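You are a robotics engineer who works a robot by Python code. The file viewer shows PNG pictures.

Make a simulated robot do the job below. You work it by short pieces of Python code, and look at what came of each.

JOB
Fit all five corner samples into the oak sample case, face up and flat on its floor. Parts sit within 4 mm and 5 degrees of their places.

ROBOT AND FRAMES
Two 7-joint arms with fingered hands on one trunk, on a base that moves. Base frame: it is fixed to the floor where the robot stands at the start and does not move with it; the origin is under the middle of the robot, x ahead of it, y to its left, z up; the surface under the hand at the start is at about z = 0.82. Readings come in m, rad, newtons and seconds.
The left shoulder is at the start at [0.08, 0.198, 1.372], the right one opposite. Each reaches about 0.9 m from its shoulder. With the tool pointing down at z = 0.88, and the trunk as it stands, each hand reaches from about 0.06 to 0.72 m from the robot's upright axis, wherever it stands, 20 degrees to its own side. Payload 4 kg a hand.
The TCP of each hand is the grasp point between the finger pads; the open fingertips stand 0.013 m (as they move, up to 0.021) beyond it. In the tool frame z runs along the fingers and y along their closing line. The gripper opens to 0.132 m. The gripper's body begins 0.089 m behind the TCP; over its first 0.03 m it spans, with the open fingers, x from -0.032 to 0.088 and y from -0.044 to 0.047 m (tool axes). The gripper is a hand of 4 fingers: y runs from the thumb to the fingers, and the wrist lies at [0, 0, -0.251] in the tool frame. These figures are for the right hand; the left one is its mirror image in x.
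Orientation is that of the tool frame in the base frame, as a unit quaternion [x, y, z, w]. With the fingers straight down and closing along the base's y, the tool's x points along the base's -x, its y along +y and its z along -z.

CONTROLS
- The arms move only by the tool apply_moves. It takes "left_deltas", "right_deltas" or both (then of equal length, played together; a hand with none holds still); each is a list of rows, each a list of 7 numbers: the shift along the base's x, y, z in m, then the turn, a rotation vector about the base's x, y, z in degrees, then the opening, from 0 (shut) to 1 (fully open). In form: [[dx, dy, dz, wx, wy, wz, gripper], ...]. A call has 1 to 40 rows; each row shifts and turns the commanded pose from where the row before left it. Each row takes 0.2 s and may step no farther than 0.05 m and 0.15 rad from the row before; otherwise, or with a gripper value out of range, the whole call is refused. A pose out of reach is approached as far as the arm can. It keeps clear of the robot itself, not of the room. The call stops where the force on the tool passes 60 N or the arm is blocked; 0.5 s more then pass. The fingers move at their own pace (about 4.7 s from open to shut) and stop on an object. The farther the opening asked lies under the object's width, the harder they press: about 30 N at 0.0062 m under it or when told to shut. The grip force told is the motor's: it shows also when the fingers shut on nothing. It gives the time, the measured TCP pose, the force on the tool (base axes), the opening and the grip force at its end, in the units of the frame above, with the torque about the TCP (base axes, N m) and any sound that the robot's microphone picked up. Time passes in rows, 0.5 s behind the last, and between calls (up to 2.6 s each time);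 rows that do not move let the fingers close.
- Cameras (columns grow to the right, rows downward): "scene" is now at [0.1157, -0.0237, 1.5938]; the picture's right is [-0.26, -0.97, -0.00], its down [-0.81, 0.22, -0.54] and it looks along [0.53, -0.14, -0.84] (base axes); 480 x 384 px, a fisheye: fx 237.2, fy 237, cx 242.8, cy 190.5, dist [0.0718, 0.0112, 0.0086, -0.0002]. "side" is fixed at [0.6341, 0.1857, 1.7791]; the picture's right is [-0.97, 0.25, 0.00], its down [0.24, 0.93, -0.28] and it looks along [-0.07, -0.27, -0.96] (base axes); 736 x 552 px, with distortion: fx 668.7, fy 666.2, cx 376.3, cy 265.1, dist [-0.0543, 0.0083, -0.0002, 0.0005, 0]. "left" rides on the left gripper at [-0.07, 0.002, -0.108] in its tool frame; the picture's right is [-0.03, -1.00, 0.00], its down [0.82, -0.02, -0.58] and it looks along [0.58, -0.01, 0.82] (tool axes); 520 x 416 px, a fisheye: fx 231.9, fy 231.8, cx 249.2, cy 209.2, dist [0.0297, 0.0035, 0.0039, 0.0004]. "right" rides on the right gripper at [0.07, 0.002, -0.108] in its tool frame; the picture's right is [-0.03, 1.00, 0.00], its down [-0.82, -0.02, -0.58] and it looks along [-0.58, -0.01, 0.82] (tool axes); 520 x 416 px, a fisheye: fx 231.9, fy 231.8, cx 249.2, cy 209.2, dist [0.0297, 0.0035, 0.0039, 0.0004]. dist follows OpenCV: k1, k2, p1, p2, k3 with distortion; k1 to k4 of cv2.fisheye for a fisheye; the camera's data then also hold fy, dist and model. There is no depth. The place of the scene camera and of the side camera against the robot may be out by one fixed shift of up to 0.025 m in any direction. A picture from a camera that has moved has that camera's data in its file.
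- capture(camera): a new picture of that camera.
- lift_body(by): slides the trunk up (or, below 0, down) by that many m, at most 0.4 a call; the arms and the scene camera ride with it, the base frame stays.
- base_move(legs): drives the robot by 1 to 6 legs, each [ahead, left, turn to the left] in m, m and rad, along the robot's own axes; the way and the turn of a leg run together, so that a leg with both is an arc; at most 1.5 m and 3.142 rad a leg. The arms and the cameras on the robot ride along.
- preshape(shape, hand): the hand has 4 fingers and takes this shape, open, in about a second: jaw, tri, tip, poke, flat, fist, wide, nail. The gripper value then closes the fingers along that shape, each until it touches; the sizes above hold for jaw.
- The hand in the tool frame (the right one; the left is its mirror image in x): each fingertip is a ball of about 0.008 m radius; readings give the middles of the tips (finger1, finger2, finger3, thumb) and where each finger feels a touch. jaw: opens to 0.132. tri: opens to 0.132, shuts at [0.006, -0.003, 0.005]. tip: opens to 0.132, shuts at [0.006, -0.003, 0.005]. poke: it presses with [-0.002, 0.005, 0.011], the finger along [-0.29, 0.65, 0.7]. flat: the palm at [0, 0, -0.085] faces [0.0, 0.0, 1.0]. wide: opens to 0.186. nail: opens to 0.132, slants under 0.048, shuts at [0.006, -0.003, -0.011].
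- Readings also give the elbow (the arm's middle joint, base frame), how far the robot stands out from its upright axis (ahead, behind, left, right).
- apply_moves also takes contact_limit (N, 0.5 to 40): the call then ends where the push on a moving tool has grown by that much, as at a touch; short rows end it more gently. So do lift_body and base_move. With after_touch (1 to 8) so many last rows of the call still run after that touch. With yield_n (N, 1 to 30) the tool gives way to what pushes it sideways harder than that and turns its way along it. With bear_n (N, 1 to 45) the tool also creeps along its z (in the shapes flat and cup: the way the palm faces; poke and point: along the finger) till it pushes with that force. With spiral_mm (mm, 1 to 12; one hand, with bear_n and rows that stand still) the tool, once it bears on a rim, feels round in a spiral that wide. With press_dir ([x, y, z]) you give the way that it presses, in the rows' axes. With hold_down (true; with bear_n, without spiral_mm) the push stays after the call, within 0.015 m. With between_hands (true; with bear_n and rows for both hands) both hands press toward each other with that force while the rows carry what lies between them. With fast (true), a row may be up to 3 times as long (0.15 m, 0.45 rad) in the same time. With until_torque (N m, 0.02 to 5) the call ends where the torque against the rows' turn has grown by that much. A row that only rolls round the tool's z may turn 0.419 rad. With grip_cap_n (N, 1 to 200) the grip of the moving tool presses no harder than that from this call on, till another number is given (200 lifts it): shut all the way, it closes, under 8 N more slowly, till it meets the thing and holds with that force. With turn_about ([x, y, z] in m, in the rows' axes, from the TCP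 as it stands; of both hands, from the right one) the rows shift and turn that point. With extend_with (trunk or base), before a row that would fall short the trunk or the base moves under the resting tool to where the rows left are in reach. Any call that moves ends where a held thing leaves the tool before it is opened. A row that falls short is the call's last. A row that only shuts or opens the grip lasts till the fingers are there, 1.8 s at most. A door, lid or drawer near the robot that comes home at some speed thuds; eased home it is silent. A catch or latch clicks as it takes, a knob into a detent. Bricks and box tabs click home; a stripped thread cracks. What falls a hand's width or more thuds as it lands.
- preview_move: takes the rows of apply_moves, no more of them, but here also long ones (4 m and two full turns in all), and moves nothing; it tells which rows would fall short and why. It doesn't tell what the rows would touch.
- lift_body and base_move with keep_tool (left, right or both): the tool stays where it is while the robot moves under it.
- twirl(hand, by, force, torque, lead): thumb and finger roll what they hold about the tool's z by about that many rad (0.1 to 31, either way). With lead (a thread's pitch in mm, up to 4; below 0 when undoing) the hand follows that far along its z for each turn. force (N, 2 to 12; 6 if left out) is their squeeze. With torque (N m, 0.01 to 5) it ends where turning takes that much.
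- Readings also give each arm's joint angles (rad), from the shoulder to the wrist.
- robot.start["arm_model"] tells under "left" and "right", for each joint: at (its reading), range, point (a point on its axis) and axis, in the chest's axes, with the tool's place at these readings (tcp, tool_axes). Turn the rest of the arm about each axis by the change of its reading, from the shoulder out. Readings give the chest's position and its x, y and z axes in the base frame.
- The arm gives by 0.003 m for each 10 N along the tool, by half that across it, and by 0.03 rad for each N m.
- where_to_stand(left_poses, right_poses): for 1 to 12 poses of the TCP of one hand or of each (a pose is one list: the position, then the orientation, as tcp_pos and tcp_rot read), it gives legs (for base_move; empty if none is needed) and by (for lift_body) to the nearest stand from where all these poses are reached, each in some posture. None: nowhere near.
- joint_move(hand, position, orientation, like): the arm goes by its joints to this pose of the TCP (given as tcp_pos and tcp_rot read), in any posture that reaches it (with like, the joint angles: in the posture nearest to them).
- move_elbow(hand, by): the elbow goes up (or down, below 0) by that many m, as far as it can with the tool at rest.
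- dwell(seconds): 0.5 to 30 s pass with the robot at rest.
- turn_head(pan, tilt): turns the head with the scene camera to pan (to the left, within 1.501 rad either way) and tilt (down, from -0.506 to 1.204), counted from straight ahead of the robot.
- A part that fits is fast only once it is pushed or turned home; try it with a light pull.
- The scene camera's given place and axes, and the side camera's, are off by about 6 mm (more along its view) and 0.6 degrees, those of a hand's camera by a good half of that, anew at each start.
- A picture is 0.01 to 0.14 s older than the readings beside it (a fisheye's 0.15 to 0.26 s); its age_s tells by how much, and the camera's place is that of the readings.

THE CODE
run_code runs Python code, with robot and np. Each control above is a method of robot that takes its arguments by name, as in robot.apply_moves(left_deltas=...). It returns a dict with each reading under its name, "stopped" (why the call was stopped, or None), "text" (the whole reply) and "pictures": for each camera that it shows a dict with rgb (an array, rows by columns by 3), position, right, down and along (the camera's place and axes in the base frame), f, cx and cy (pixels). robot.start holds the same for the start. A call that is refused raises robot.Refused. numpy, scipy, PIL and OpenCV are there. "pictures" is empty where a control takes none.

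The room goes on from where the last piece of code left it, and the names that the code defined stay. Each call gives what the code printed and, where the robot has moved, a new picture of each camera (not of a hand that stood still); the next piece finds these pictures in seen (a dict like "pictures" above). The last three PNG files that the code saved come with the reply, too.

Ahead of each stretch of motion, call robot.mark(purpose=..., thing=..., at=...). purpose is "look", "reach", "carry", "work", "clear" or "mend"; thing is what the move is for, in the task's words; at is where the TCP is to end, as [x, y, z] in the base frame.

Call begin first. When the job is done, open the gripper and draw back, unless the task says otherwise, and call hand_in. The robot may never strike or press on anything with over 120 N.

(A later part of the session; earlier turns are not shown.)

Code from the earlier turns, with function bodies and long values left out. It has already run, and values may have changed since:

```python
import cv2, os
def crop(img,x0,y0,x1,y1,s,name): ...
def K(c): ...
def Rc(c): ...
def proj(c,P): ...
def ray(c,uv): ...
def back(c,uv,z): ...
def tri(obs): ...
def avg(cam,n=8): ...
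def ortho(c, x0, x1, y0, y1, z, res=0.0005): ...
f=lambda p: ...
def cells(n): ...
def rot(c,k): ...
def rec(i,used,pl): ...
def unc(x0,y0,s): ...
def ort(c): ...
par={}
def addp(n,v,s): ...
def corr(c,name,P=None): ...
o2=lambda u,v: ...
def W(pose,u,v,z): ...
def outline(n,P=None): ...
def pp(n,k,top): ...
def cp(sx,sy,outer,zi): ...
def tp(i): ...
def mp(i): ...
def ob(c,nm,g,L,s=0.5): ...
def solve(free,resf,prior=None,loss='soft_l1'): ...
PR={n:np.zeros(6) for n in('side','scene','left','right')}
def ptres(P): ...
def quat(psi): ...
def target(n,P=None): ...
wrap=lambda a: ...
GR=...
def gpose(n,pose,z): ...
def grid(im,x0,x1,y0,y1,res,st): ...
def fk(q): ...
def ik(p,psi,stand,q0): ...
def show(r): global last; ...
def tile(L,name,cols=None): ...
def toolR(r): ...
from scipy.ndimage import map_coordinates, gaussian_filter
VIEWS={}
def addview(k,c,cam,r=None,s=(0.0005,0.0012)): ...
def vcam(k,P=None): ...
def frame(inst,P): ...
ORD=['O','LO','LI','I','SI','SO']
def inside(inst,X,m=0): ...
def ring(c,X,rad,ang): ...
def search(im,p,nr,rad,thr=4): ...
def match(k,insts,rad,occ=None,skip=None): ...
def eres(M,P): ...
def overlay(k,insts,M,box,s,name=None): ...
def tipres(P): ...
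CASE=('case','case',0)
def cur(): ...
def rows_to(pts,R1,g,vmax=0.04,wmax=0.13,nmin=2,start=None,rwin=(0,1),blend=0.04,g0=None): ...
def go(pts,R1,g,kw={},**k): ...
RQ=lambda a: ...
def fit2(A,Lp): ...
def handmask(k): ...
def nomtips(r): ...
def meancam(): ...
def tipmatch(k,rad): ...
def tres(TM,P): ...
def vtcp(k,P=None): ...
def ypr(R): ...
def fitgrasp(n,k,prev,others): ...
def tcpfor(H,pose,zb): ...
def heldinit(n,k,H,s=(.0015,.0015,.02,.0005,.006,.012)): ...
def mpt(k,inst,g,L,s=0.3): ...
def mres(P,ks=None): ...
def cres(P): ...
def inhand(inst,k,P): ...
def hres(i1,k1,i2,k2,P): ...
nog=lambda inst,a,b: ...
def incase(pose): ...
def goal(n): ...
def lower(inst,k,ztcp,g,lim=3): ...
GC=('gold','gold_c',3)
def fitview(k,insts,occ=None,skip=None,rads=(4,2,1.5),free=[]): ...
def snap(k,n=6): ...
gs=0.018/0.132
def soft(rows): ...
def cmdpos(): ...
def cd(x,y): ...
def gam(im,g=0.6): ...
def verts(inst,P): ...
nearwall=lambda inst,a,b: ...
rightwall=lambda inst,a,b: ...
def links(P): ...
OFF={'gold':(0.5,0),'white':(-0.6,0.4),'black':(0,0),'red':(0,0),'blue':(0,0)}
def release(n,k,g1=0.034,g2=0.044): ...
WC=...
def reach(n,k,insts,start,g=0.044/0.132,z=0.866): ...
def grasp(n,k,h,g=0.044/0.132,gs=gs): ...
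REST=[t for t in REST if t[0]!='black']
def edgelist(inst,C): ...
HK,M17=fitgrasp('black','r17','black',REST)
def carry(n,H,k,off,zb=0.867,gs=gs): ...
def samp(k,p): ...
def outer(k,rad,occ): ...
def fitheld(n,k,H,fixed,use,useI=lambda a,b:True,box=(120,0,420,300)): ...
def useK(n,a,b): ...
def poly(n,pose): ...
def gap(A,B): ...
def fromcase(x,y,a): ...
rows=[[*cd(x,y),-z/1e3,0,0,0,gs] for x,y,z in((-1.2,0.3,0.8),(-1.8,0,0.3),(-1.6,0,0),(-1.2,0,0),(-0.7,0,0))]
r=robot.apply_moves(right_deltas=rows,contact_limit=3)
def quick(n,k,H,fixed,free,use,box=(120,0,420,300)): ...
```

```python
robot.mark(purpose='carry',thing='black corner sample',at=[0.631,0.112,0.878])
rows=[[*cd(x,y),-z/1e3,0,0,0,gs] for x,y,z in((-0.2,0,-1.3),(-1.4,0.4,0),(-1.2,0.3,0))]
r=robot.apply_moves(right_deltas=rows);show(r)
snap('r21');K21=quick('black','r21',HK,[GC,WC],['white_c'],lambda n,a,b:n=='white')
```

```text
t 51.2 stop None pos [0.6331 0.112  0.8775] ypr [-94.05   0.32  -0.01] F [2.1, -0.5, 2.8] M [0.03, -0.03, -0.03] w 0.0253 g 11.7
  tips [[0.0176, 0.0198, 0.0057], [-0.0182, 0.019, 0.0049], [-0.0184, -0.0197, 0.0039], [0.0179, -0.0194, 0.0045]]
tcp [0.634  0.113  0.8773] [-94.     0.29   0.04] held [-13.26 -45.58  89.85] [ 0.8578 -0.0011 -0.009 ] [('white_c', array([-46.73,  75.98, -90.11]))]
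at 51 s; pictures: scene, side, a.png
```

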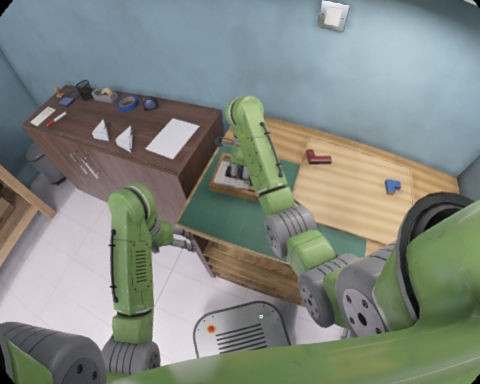

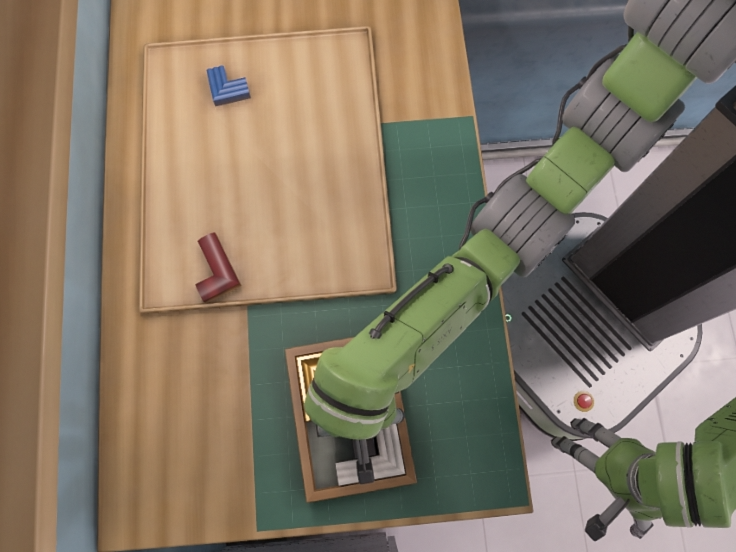

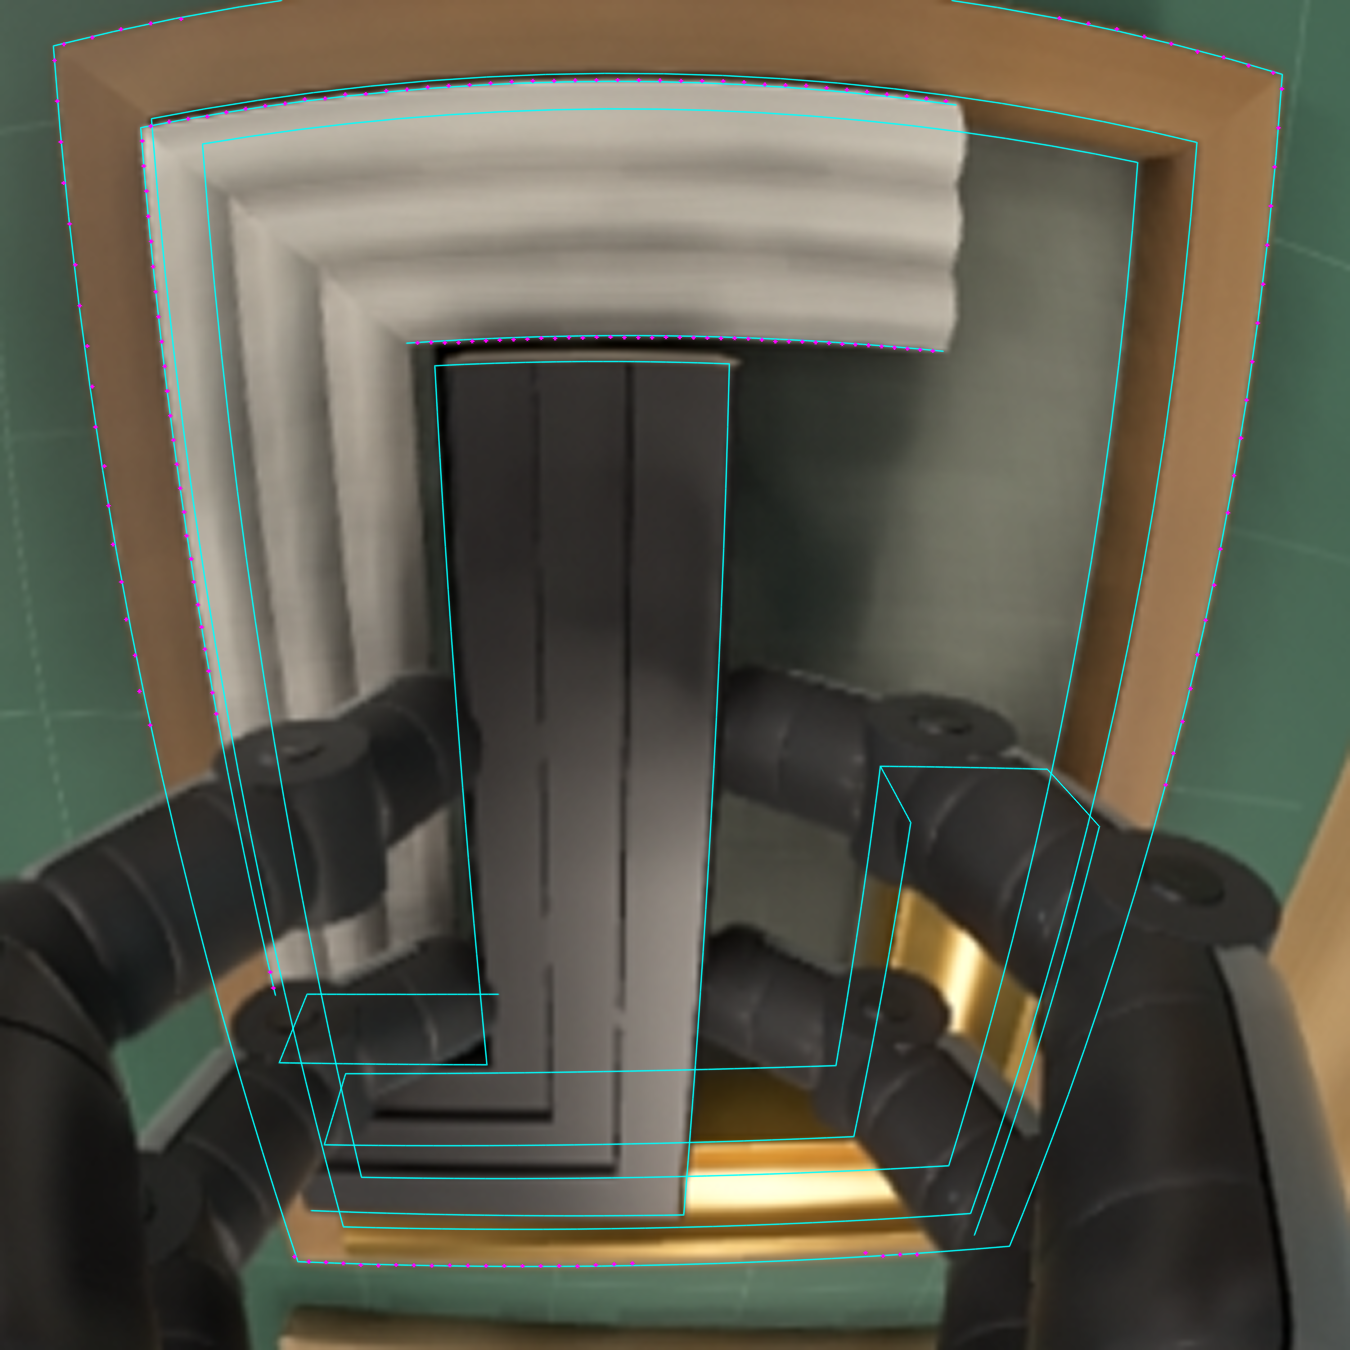

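```python
c0=cmdpos();print(c0)
dx=float(np.clip(0.6314-c0[0],-0.002,0.002))
r=robot.apply_moves(right_deltas=[[dx*.5,0,0.0012,0,0,0,gs],[dx*.5,0,0.0002,0,0,0,gs]]);show(r)
snap('r22');K22=quick('black','r22',HK,[GC,WC],['white_c'],lambda n,a,b:n=='white')
```

```text
[0.6326 0.112  0.876 ]
t 52.1 stop None pos [0.6314 0.1116 0.8786] ypr [-94.05   0.32  -0.01] F [0.5, 0.5, 0.1] M [-0.02, -0.05, 0.01] w 0.0252 g 12.5
  tips [[0.0176, 0.0198, 0.0057], [-0.0182, 0.019, 0.0049], [-0.0184, -0.0197, 0.0039], [0.0179, -0.0194, 0.0045]]
tcp [0.632  0.1134 0.8786] [-93.85   0.24  -0.02] held [-15.16 -45.28  90.  ] [ 0.859  -0.0003 -0.0081] [('white_c', array([-46.72,  75.88, -90.05]))]
at 52 s; pictures: scene, side, a.png
```

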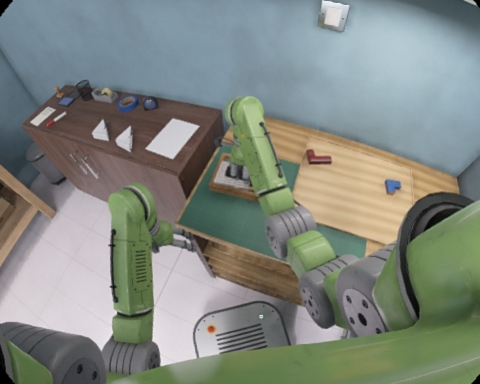

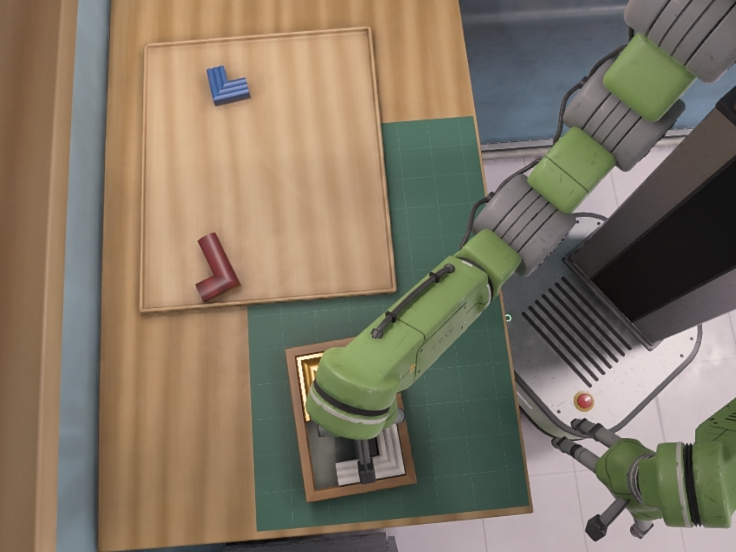

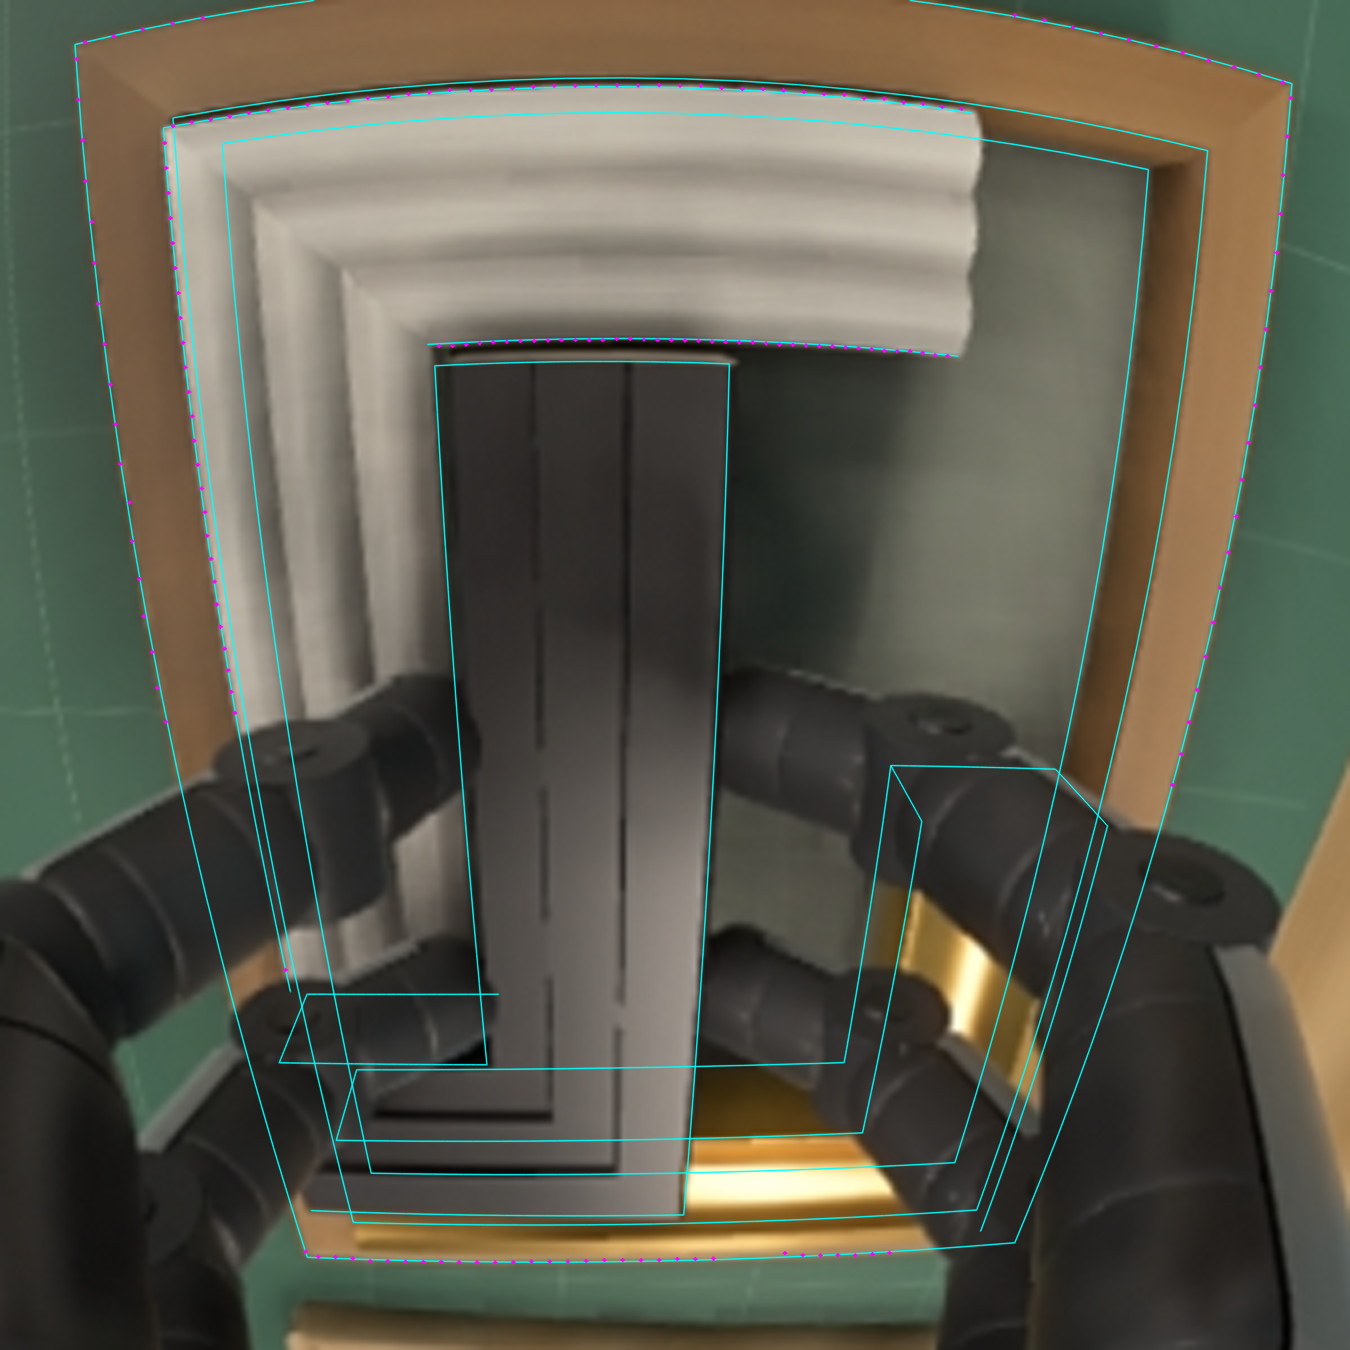

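```python
KC=release('black',23)
def after(k,ins,free,use,box=(140,10,420,280)):
    for rad in(4,3,2):
        Mo=outer(k,rad,[CASE]+ins);solve(['v_'+k],lambda P:eres(Mo,P),PR)
    for rad in(3,2,1.5):
        M=Mo+match(k,ins,rad,occ=[CASE]+ins,skip=lambda i,a,b:not use(i[0],a,b));solve(free,lambda P:eres(M,P))
    print('tcp',vtcp(k)[0],ypr(vtcp(k)[1]),[(f,incase(par[f])) for f in free])
    overlay(k,[CASE]+ins,M,box,5,'a.png');crop(gam(VIEWS[k]['c']['rgb'],0.7),*box,4,'b.png')
after('r23',[GC,WC,KC],['white_c','black_c'],lambda n,a,b:n!='gold')
```

```text
t 54.4 stop None pos [0.6308 0.1111 0.9182] ypr [-94.05   0.32  -0.01] F [0.2, 1.0, -1.1] M [0.03, -0.01, -0.01] w 0.0432 g 0.0
  tips [[0.0183, 0.0301, 0.0043], [-0.0173, 0.0291, 0.0051], [-0.0179, -0.0298, 0.0046], [0.0178, -0.0295, 0.0055]]
[]
tcp [0.6315 0.1126 0.9172] [-93.93   0.22   0.03] [('white_c', array([-46.53,  75.82, -90.05])), ('black_c', array([-17.22, -44.05,  90.16]))]
at 54 s; pictures: scene, right, side, a.png, b.png
```

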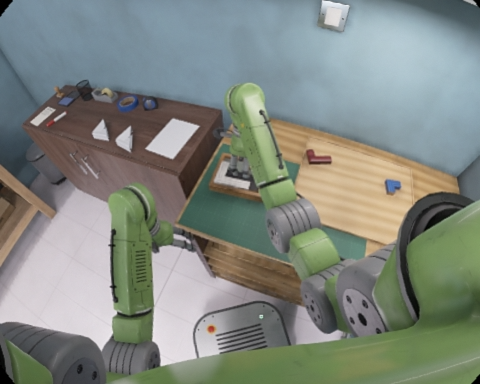

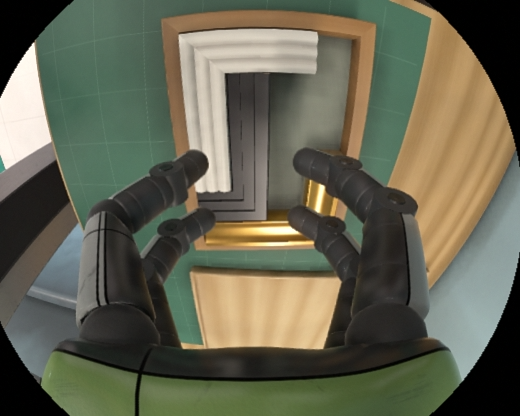

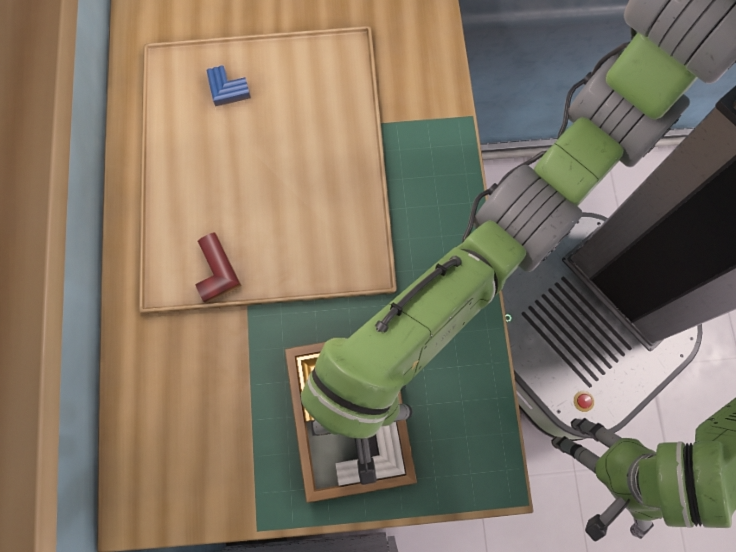

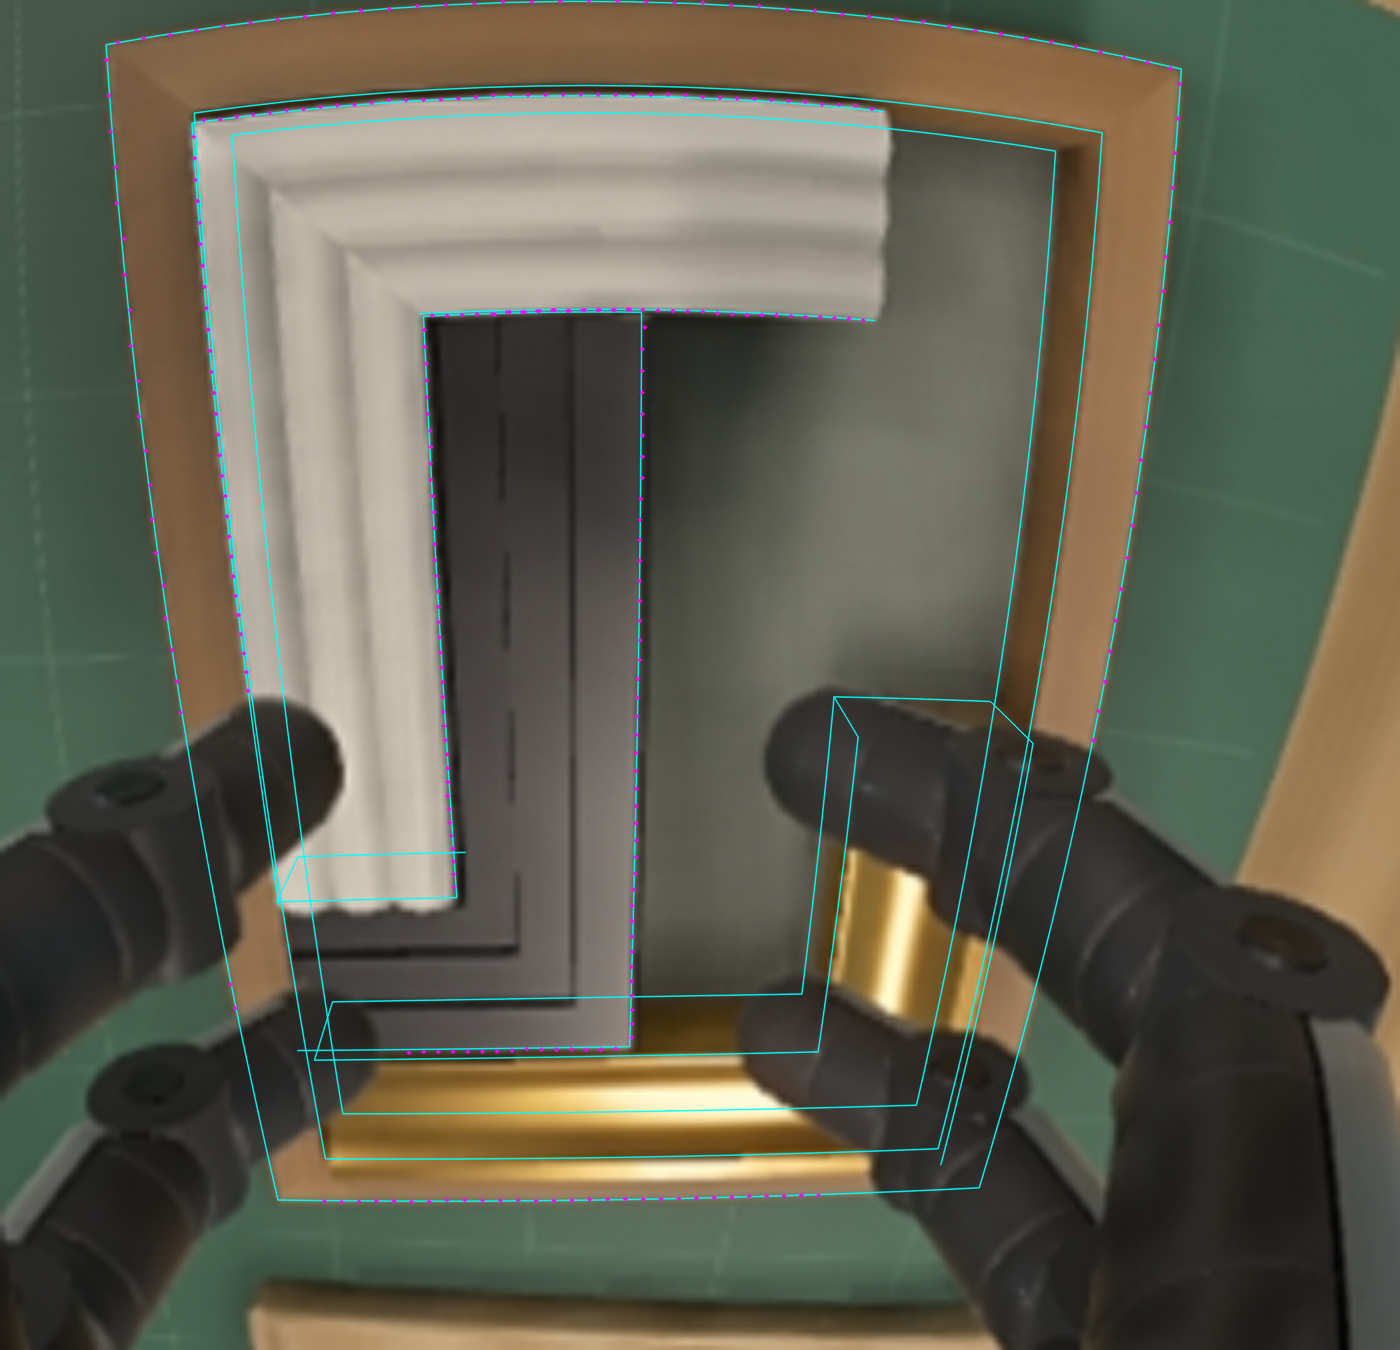

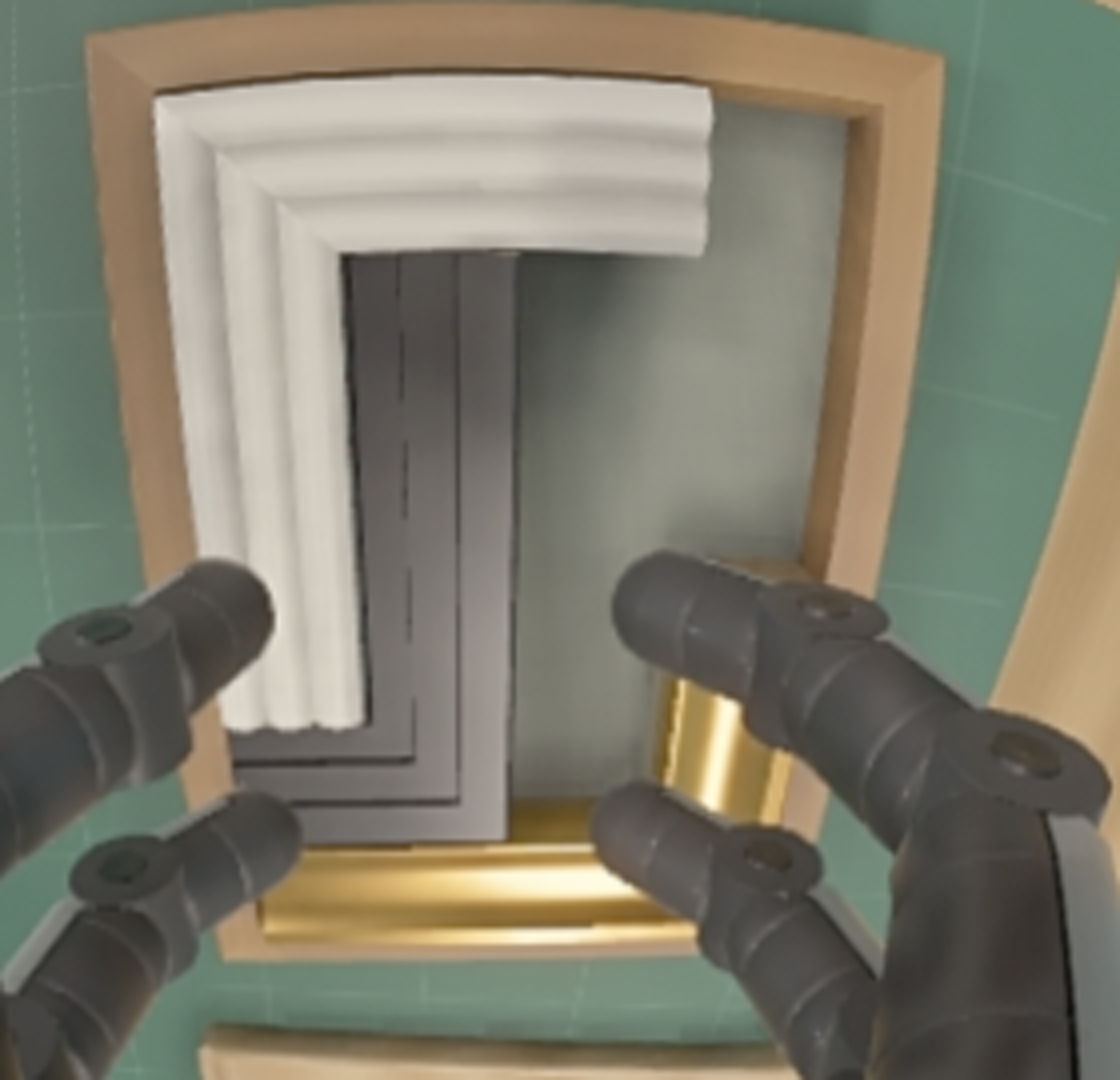

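```python
GR['red']=(0.044,0,0)
reach('red','r24',REST+[CASE],(vtcp('r23')[0],RQ(np.radians(-93.93))))
addview('s24',avg('side',10),'side',s=(1e-5,1e-5));crop(VIEWS['s24']['c']['rgb'],275,325,435,510,6,'c.png')
```

```text
every row is in reach
right fingertips at the last pose, as now bent (base frame): [[0.811, -0.141, 0.86], [0.819, -0.176, 0.859], [0.762, -0.19, 0.86], [0.753, -0.155, 0.86]]
t 57.5 stop None pos [ 0.7876 -0.1663  0.8649] ypr [-76.44   0.43  -0.19] F [-0.5, -0.2, -0.7] M [-0.01, 0.0, 0.01] w 0.0432 g 0.0
  tips [[0.0183, 0.0301, 0.0043], [-0.018, 0.0303, 0.004], [-0.0179, -0.0298, 0.0046], [0.0178, -0.0295, 0.0055]]
r24 tcp [ 0.7887 -0.1664  0.8651] [-76.56   0.14  -0.18] dv [ 0.0001  0.0001  0.0004 -0.0011 -0.0003  0.0014]
aim [ 0.7864 -0.1645  0.866 ] -76.49761480269618 cmd [ 0.7863 -0.1656  0.8644]
at 57 s; pictures: scene, right, side, a.png, c.png
```

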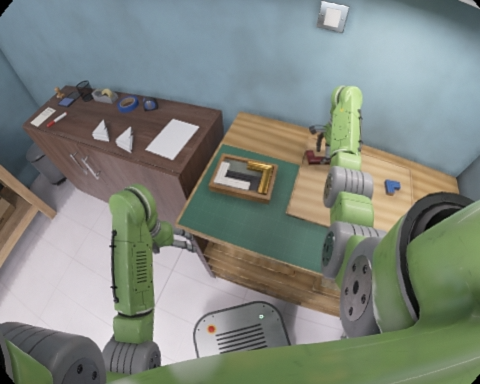

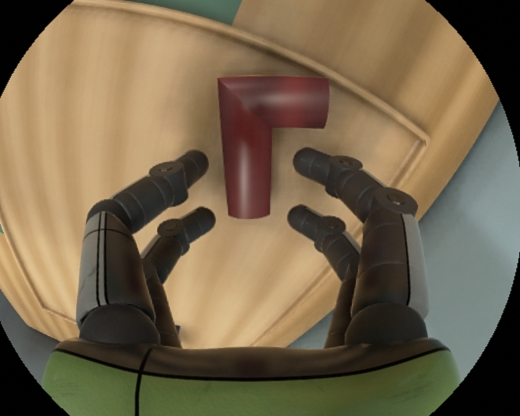

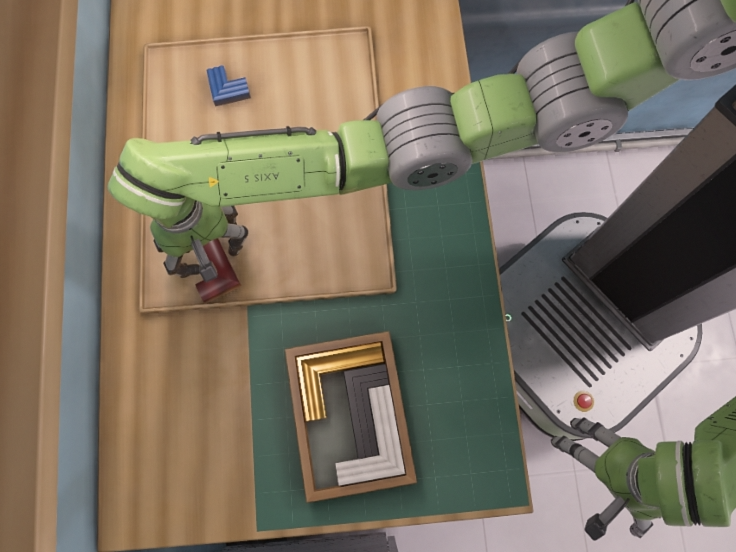

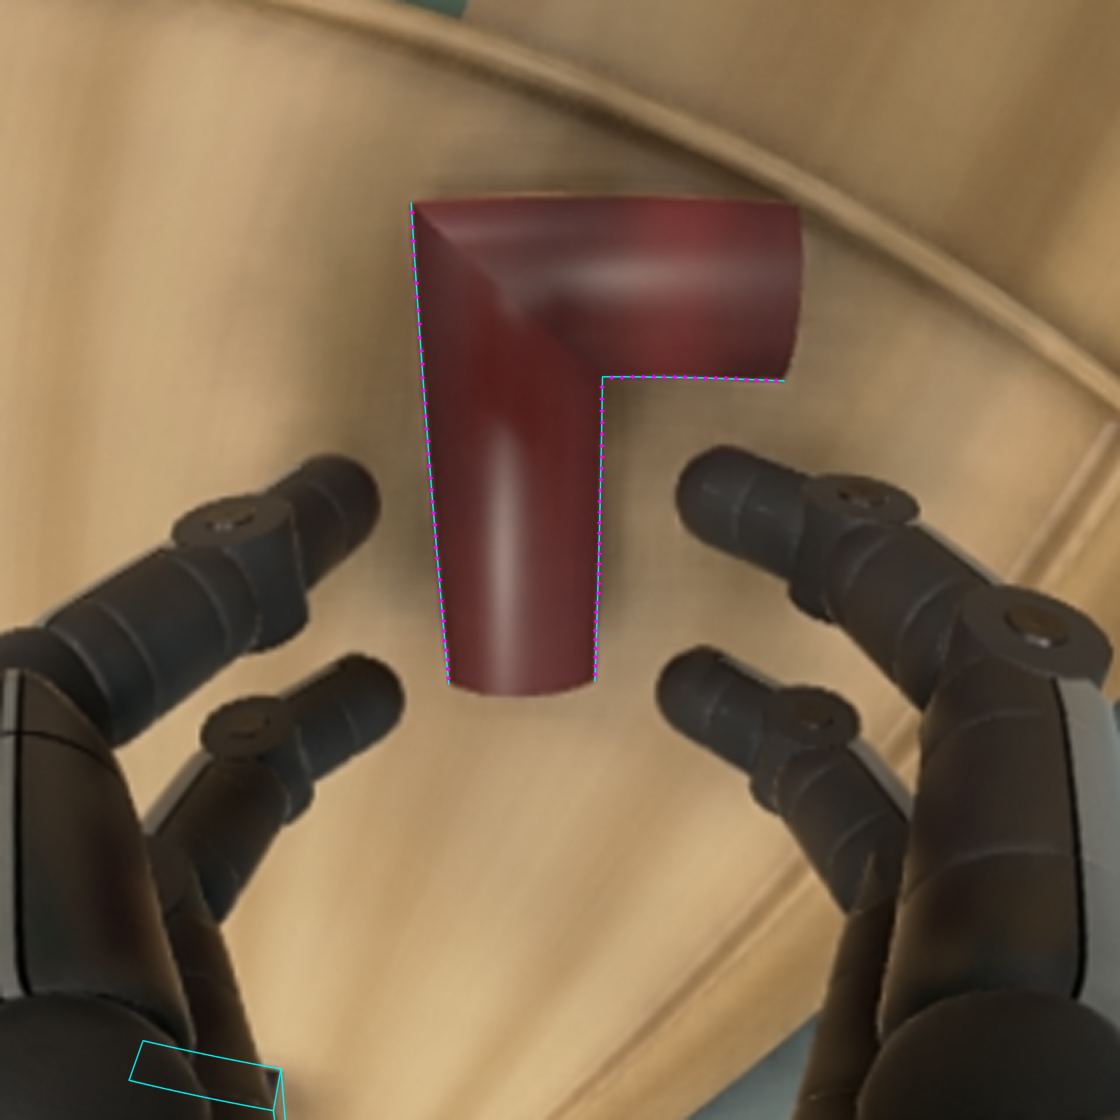

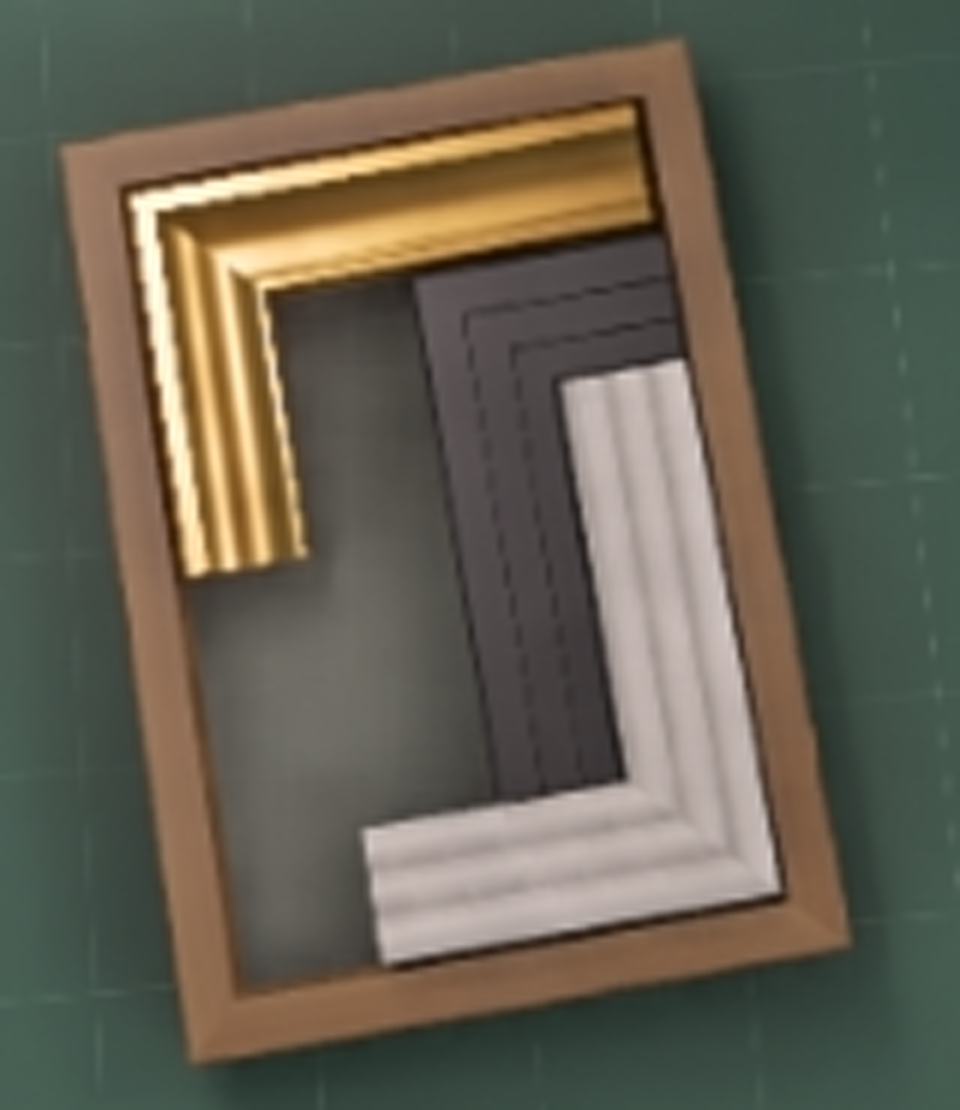

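```python
grasp('red','r24',0.0192)
snap('r25');REST=[t for t in REST if t[0]!='red']
HR,M25=fitgrasp('red','r25','red',REST);print(cmdpos())
par['black_c']=fromcase(-16.5,-44.4,90.1)
for x in(14,14.5,15):
  for y in(14.8,15.2,15.6): print(x,y,[gap(poly('red',fromcase(x,y,-89.8)),poly(n,par[n+'_c'])) for n in('gold','black')])
```

```text
t 60.5 stop None pos [ 0.782  -0.1641  0.8438] ypr [-76.44   0.34  -0.12] F [-0.6, 0.0, 0.4] M [-0.03, 0.03, -0.01] w 0.0276 g 12.2
  tips [[0.0175, 0.02, 0.0043], [-0.0179, 0.0186, 0.0038], [-0.0177, -0.0202, 0.0038], [0.0188, -0.0201, 0.0037]]
[[0.0182, 0.0133, 0.0041], [-0.0179, 0.0134, 0.0039], [-0.0186, -0.0151, 0.0044], [0.0182, -0.0135, 0.0036]]
tcp [ 0.7836 -0.163   0.8426] [-76.53   0.29  -0.16] piece [ 0.774  -0.1204 -1.3476] in hand [0.0436 0.0006 0.0163] [-0.6775 -0.2848  0.168 ]
[ 0.7842 -0.1631  0.8449]
14 14.8 [1.0, 1.81]
14 15.2 [1.4, 1.81]
14 15.6 [1.8, 1.82]
14.5 14.8 [0.99, 2.31]
14.5 15.2 [1.39, 2.31]
14.5 15.6 [1.79, 2.32]
15 14.8 [0.99, 2.81]
15 15.2 [1.39, 2.81]
15 15.6 [1.64, 2.82]
at 60 s; pictures: scene, right, side, b.png
```

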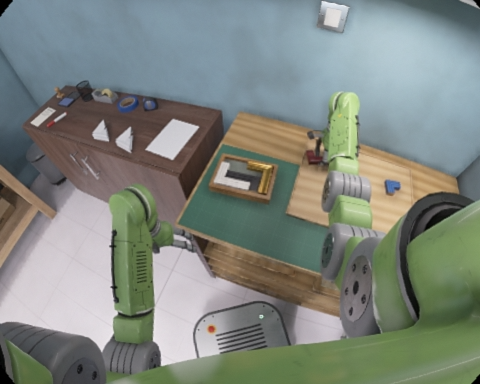

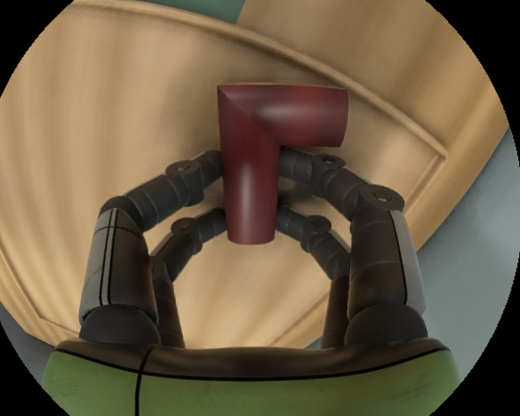

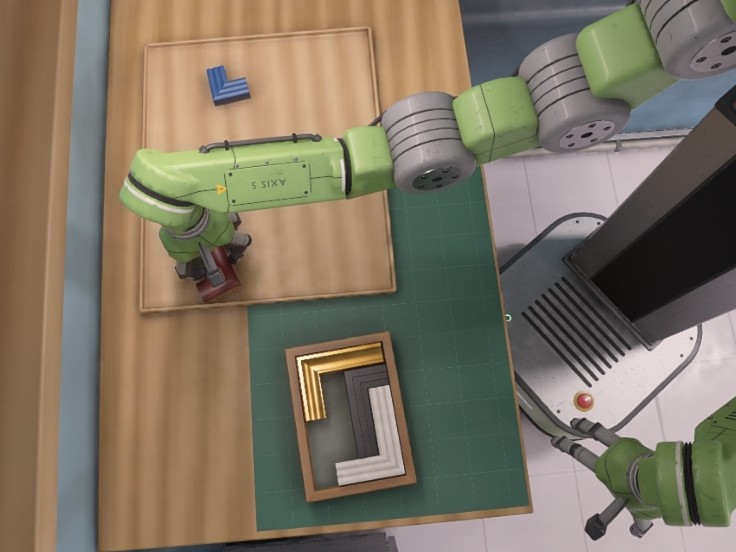

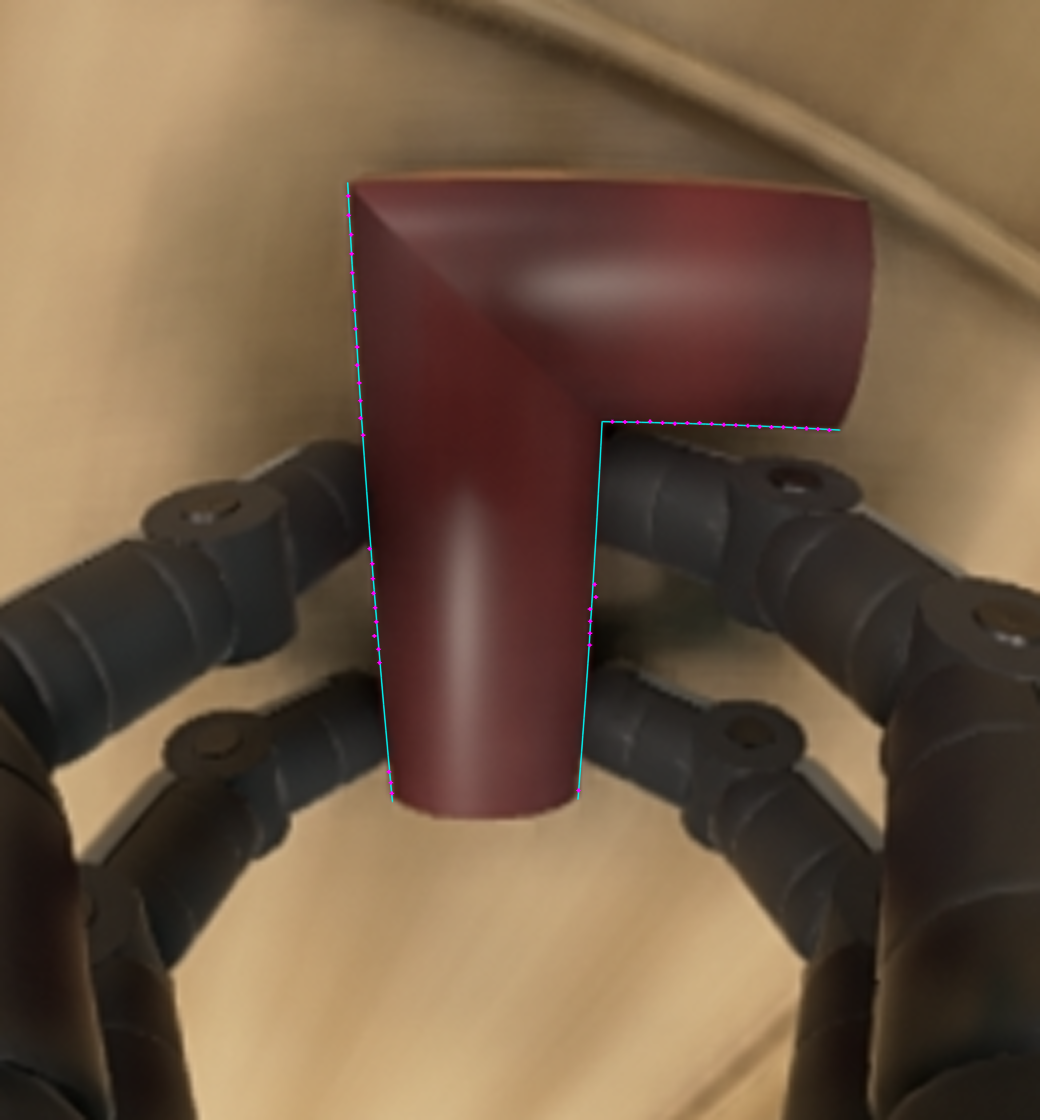

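```python
R25=('red','red_g',1)
mpt('r25',R25,unc(130,40,4),[(('O',1),348,183),(('SO',1),866,200),(('SI',1),838,430),(('LO',1),393,800),(('LI',1),578,797),(('I',1),602,422)])
solve(['red_g','v_r25'],lambda P:np.r_[eres(M25,P)/2,mres(P,('r25',)),(vtcp('r25',P)[0][2]-0.8452)/0.0005],PR)
HR=inhand(R25,'r25',par);print(vtcp('r25')[0],ypr(vtcp('r25')[1]),HR[0],(RQ(0)*HR[1]).as_euler('ZYX',degrees=True),mres(par,('r25',)).round(1))
```

```text
[ 0.7835 -0.1627  0.8435] [-76.53   0.35  -0.17] [0.0433 0.0006 0.0172] [-0.5569 -0.3434  0.1708] [-0.1  1.2  1.8  0.7 -0.9 -0.9  0.2 -0.4 -0.2 -0.1 -1.1 -0.7]
at 60 s; pictures: none, as the robot has not moved
```

```python
OFF['red']=(-0.6,0.1)
def carry(n,H,k,off,ztcp=0.8865,gs=gs):
    g=goal(n);g[:2]+=cd(*off);p,R=tcpfor(H,g,0.867);R=RQ(np.radians(ypr(R)[0]));p=np.r_[g[:2],0]-R.apply(H[0]);p[2]=ztcp
    p-=[0.0002,0.002,0.0008];s=vtcp(k);p0=cmdpos();print(p,ypr(R))
    rows=soft(rows_to([[p0[0],p0[1],0.902],[p[0],p[1],0.902],p],R,gs,rwin=(0.08,0.9),start=(p0,RQ(np.radians(ypr(s[1])[0])))))+[[0,0,0,0,0,0,gs]]
    t=robot.preview_move(right_deltas=rows)['text'];print(t);assert t.startswith('every row')
    robot.mark(purpose='carry',thing=n+' corner sample',at=[float(p[0]),float(p[1]),0.878])
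    show(robot.apply_moves(right_deltas=rows));print(last.get('right_touch'))
carry('red',HR,'r25',(0,0))
snap('r26');addview('s26',avg('side'),'side',s=(1e-5,1e-5))
R26,M26=fitheld('red','r26',HR,[GC,WC,KC],useK,box=(90,0,410,290));print(cmdpos())
overlay('s26',[CASE,R26],[],(275,325,435,510),6,'c.png');
```

```text
[0.6591 0.0814 0.8857] [-93.77   0.     0.  ]
every row is in reach
right fingertips at the last pose, as now bent (base frame): [[0.68, 0.098, 0.882], [0.677, 0.062, 0.882], [0.638, 0.064, 0.882], [0.64, 0.1, 0.882]]
t 64.0 stop None pos [0.6591 0.0824 0.8854] ypr [-93.32   0.32  -0.17] F [0.2, -0.1, -0.7] M [-0.02, -0.02, 0.01] w 0.0274 g 11.9
  tips [[0.0175, 0.02, 0.0043], [-0.0179, 0.0186, 0.0038], [-0.0177, -0.0202, 0.0038], [0.0188, -0.0201, 0.0037]]
[[0.0177, 0.0139, 0.0038], [-0.0172, 0.0139, 0.0036], [-0.0182, -0.015, 0.0044], [0.0178, -0.0138, 0.0039]]
outer only [0.6597 0.084  0.8875] [-93.4    0.42  -0.06] [ 14.57  16.   -89.64]
tcp [0.6594 0.0839 0.8873] [-93.36   0.4    0.02] piece [ 14.18  15.89 -89.62] [0.0002 0.0004 0.0026] z,tilt [0.8705 0.0007 0.0039] goal [ 14.52  15.22 -90.  ]
[0.6592 0.0808 0.8859]
at 64 s; pictures: scene, right, side, a.png, c.png
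```

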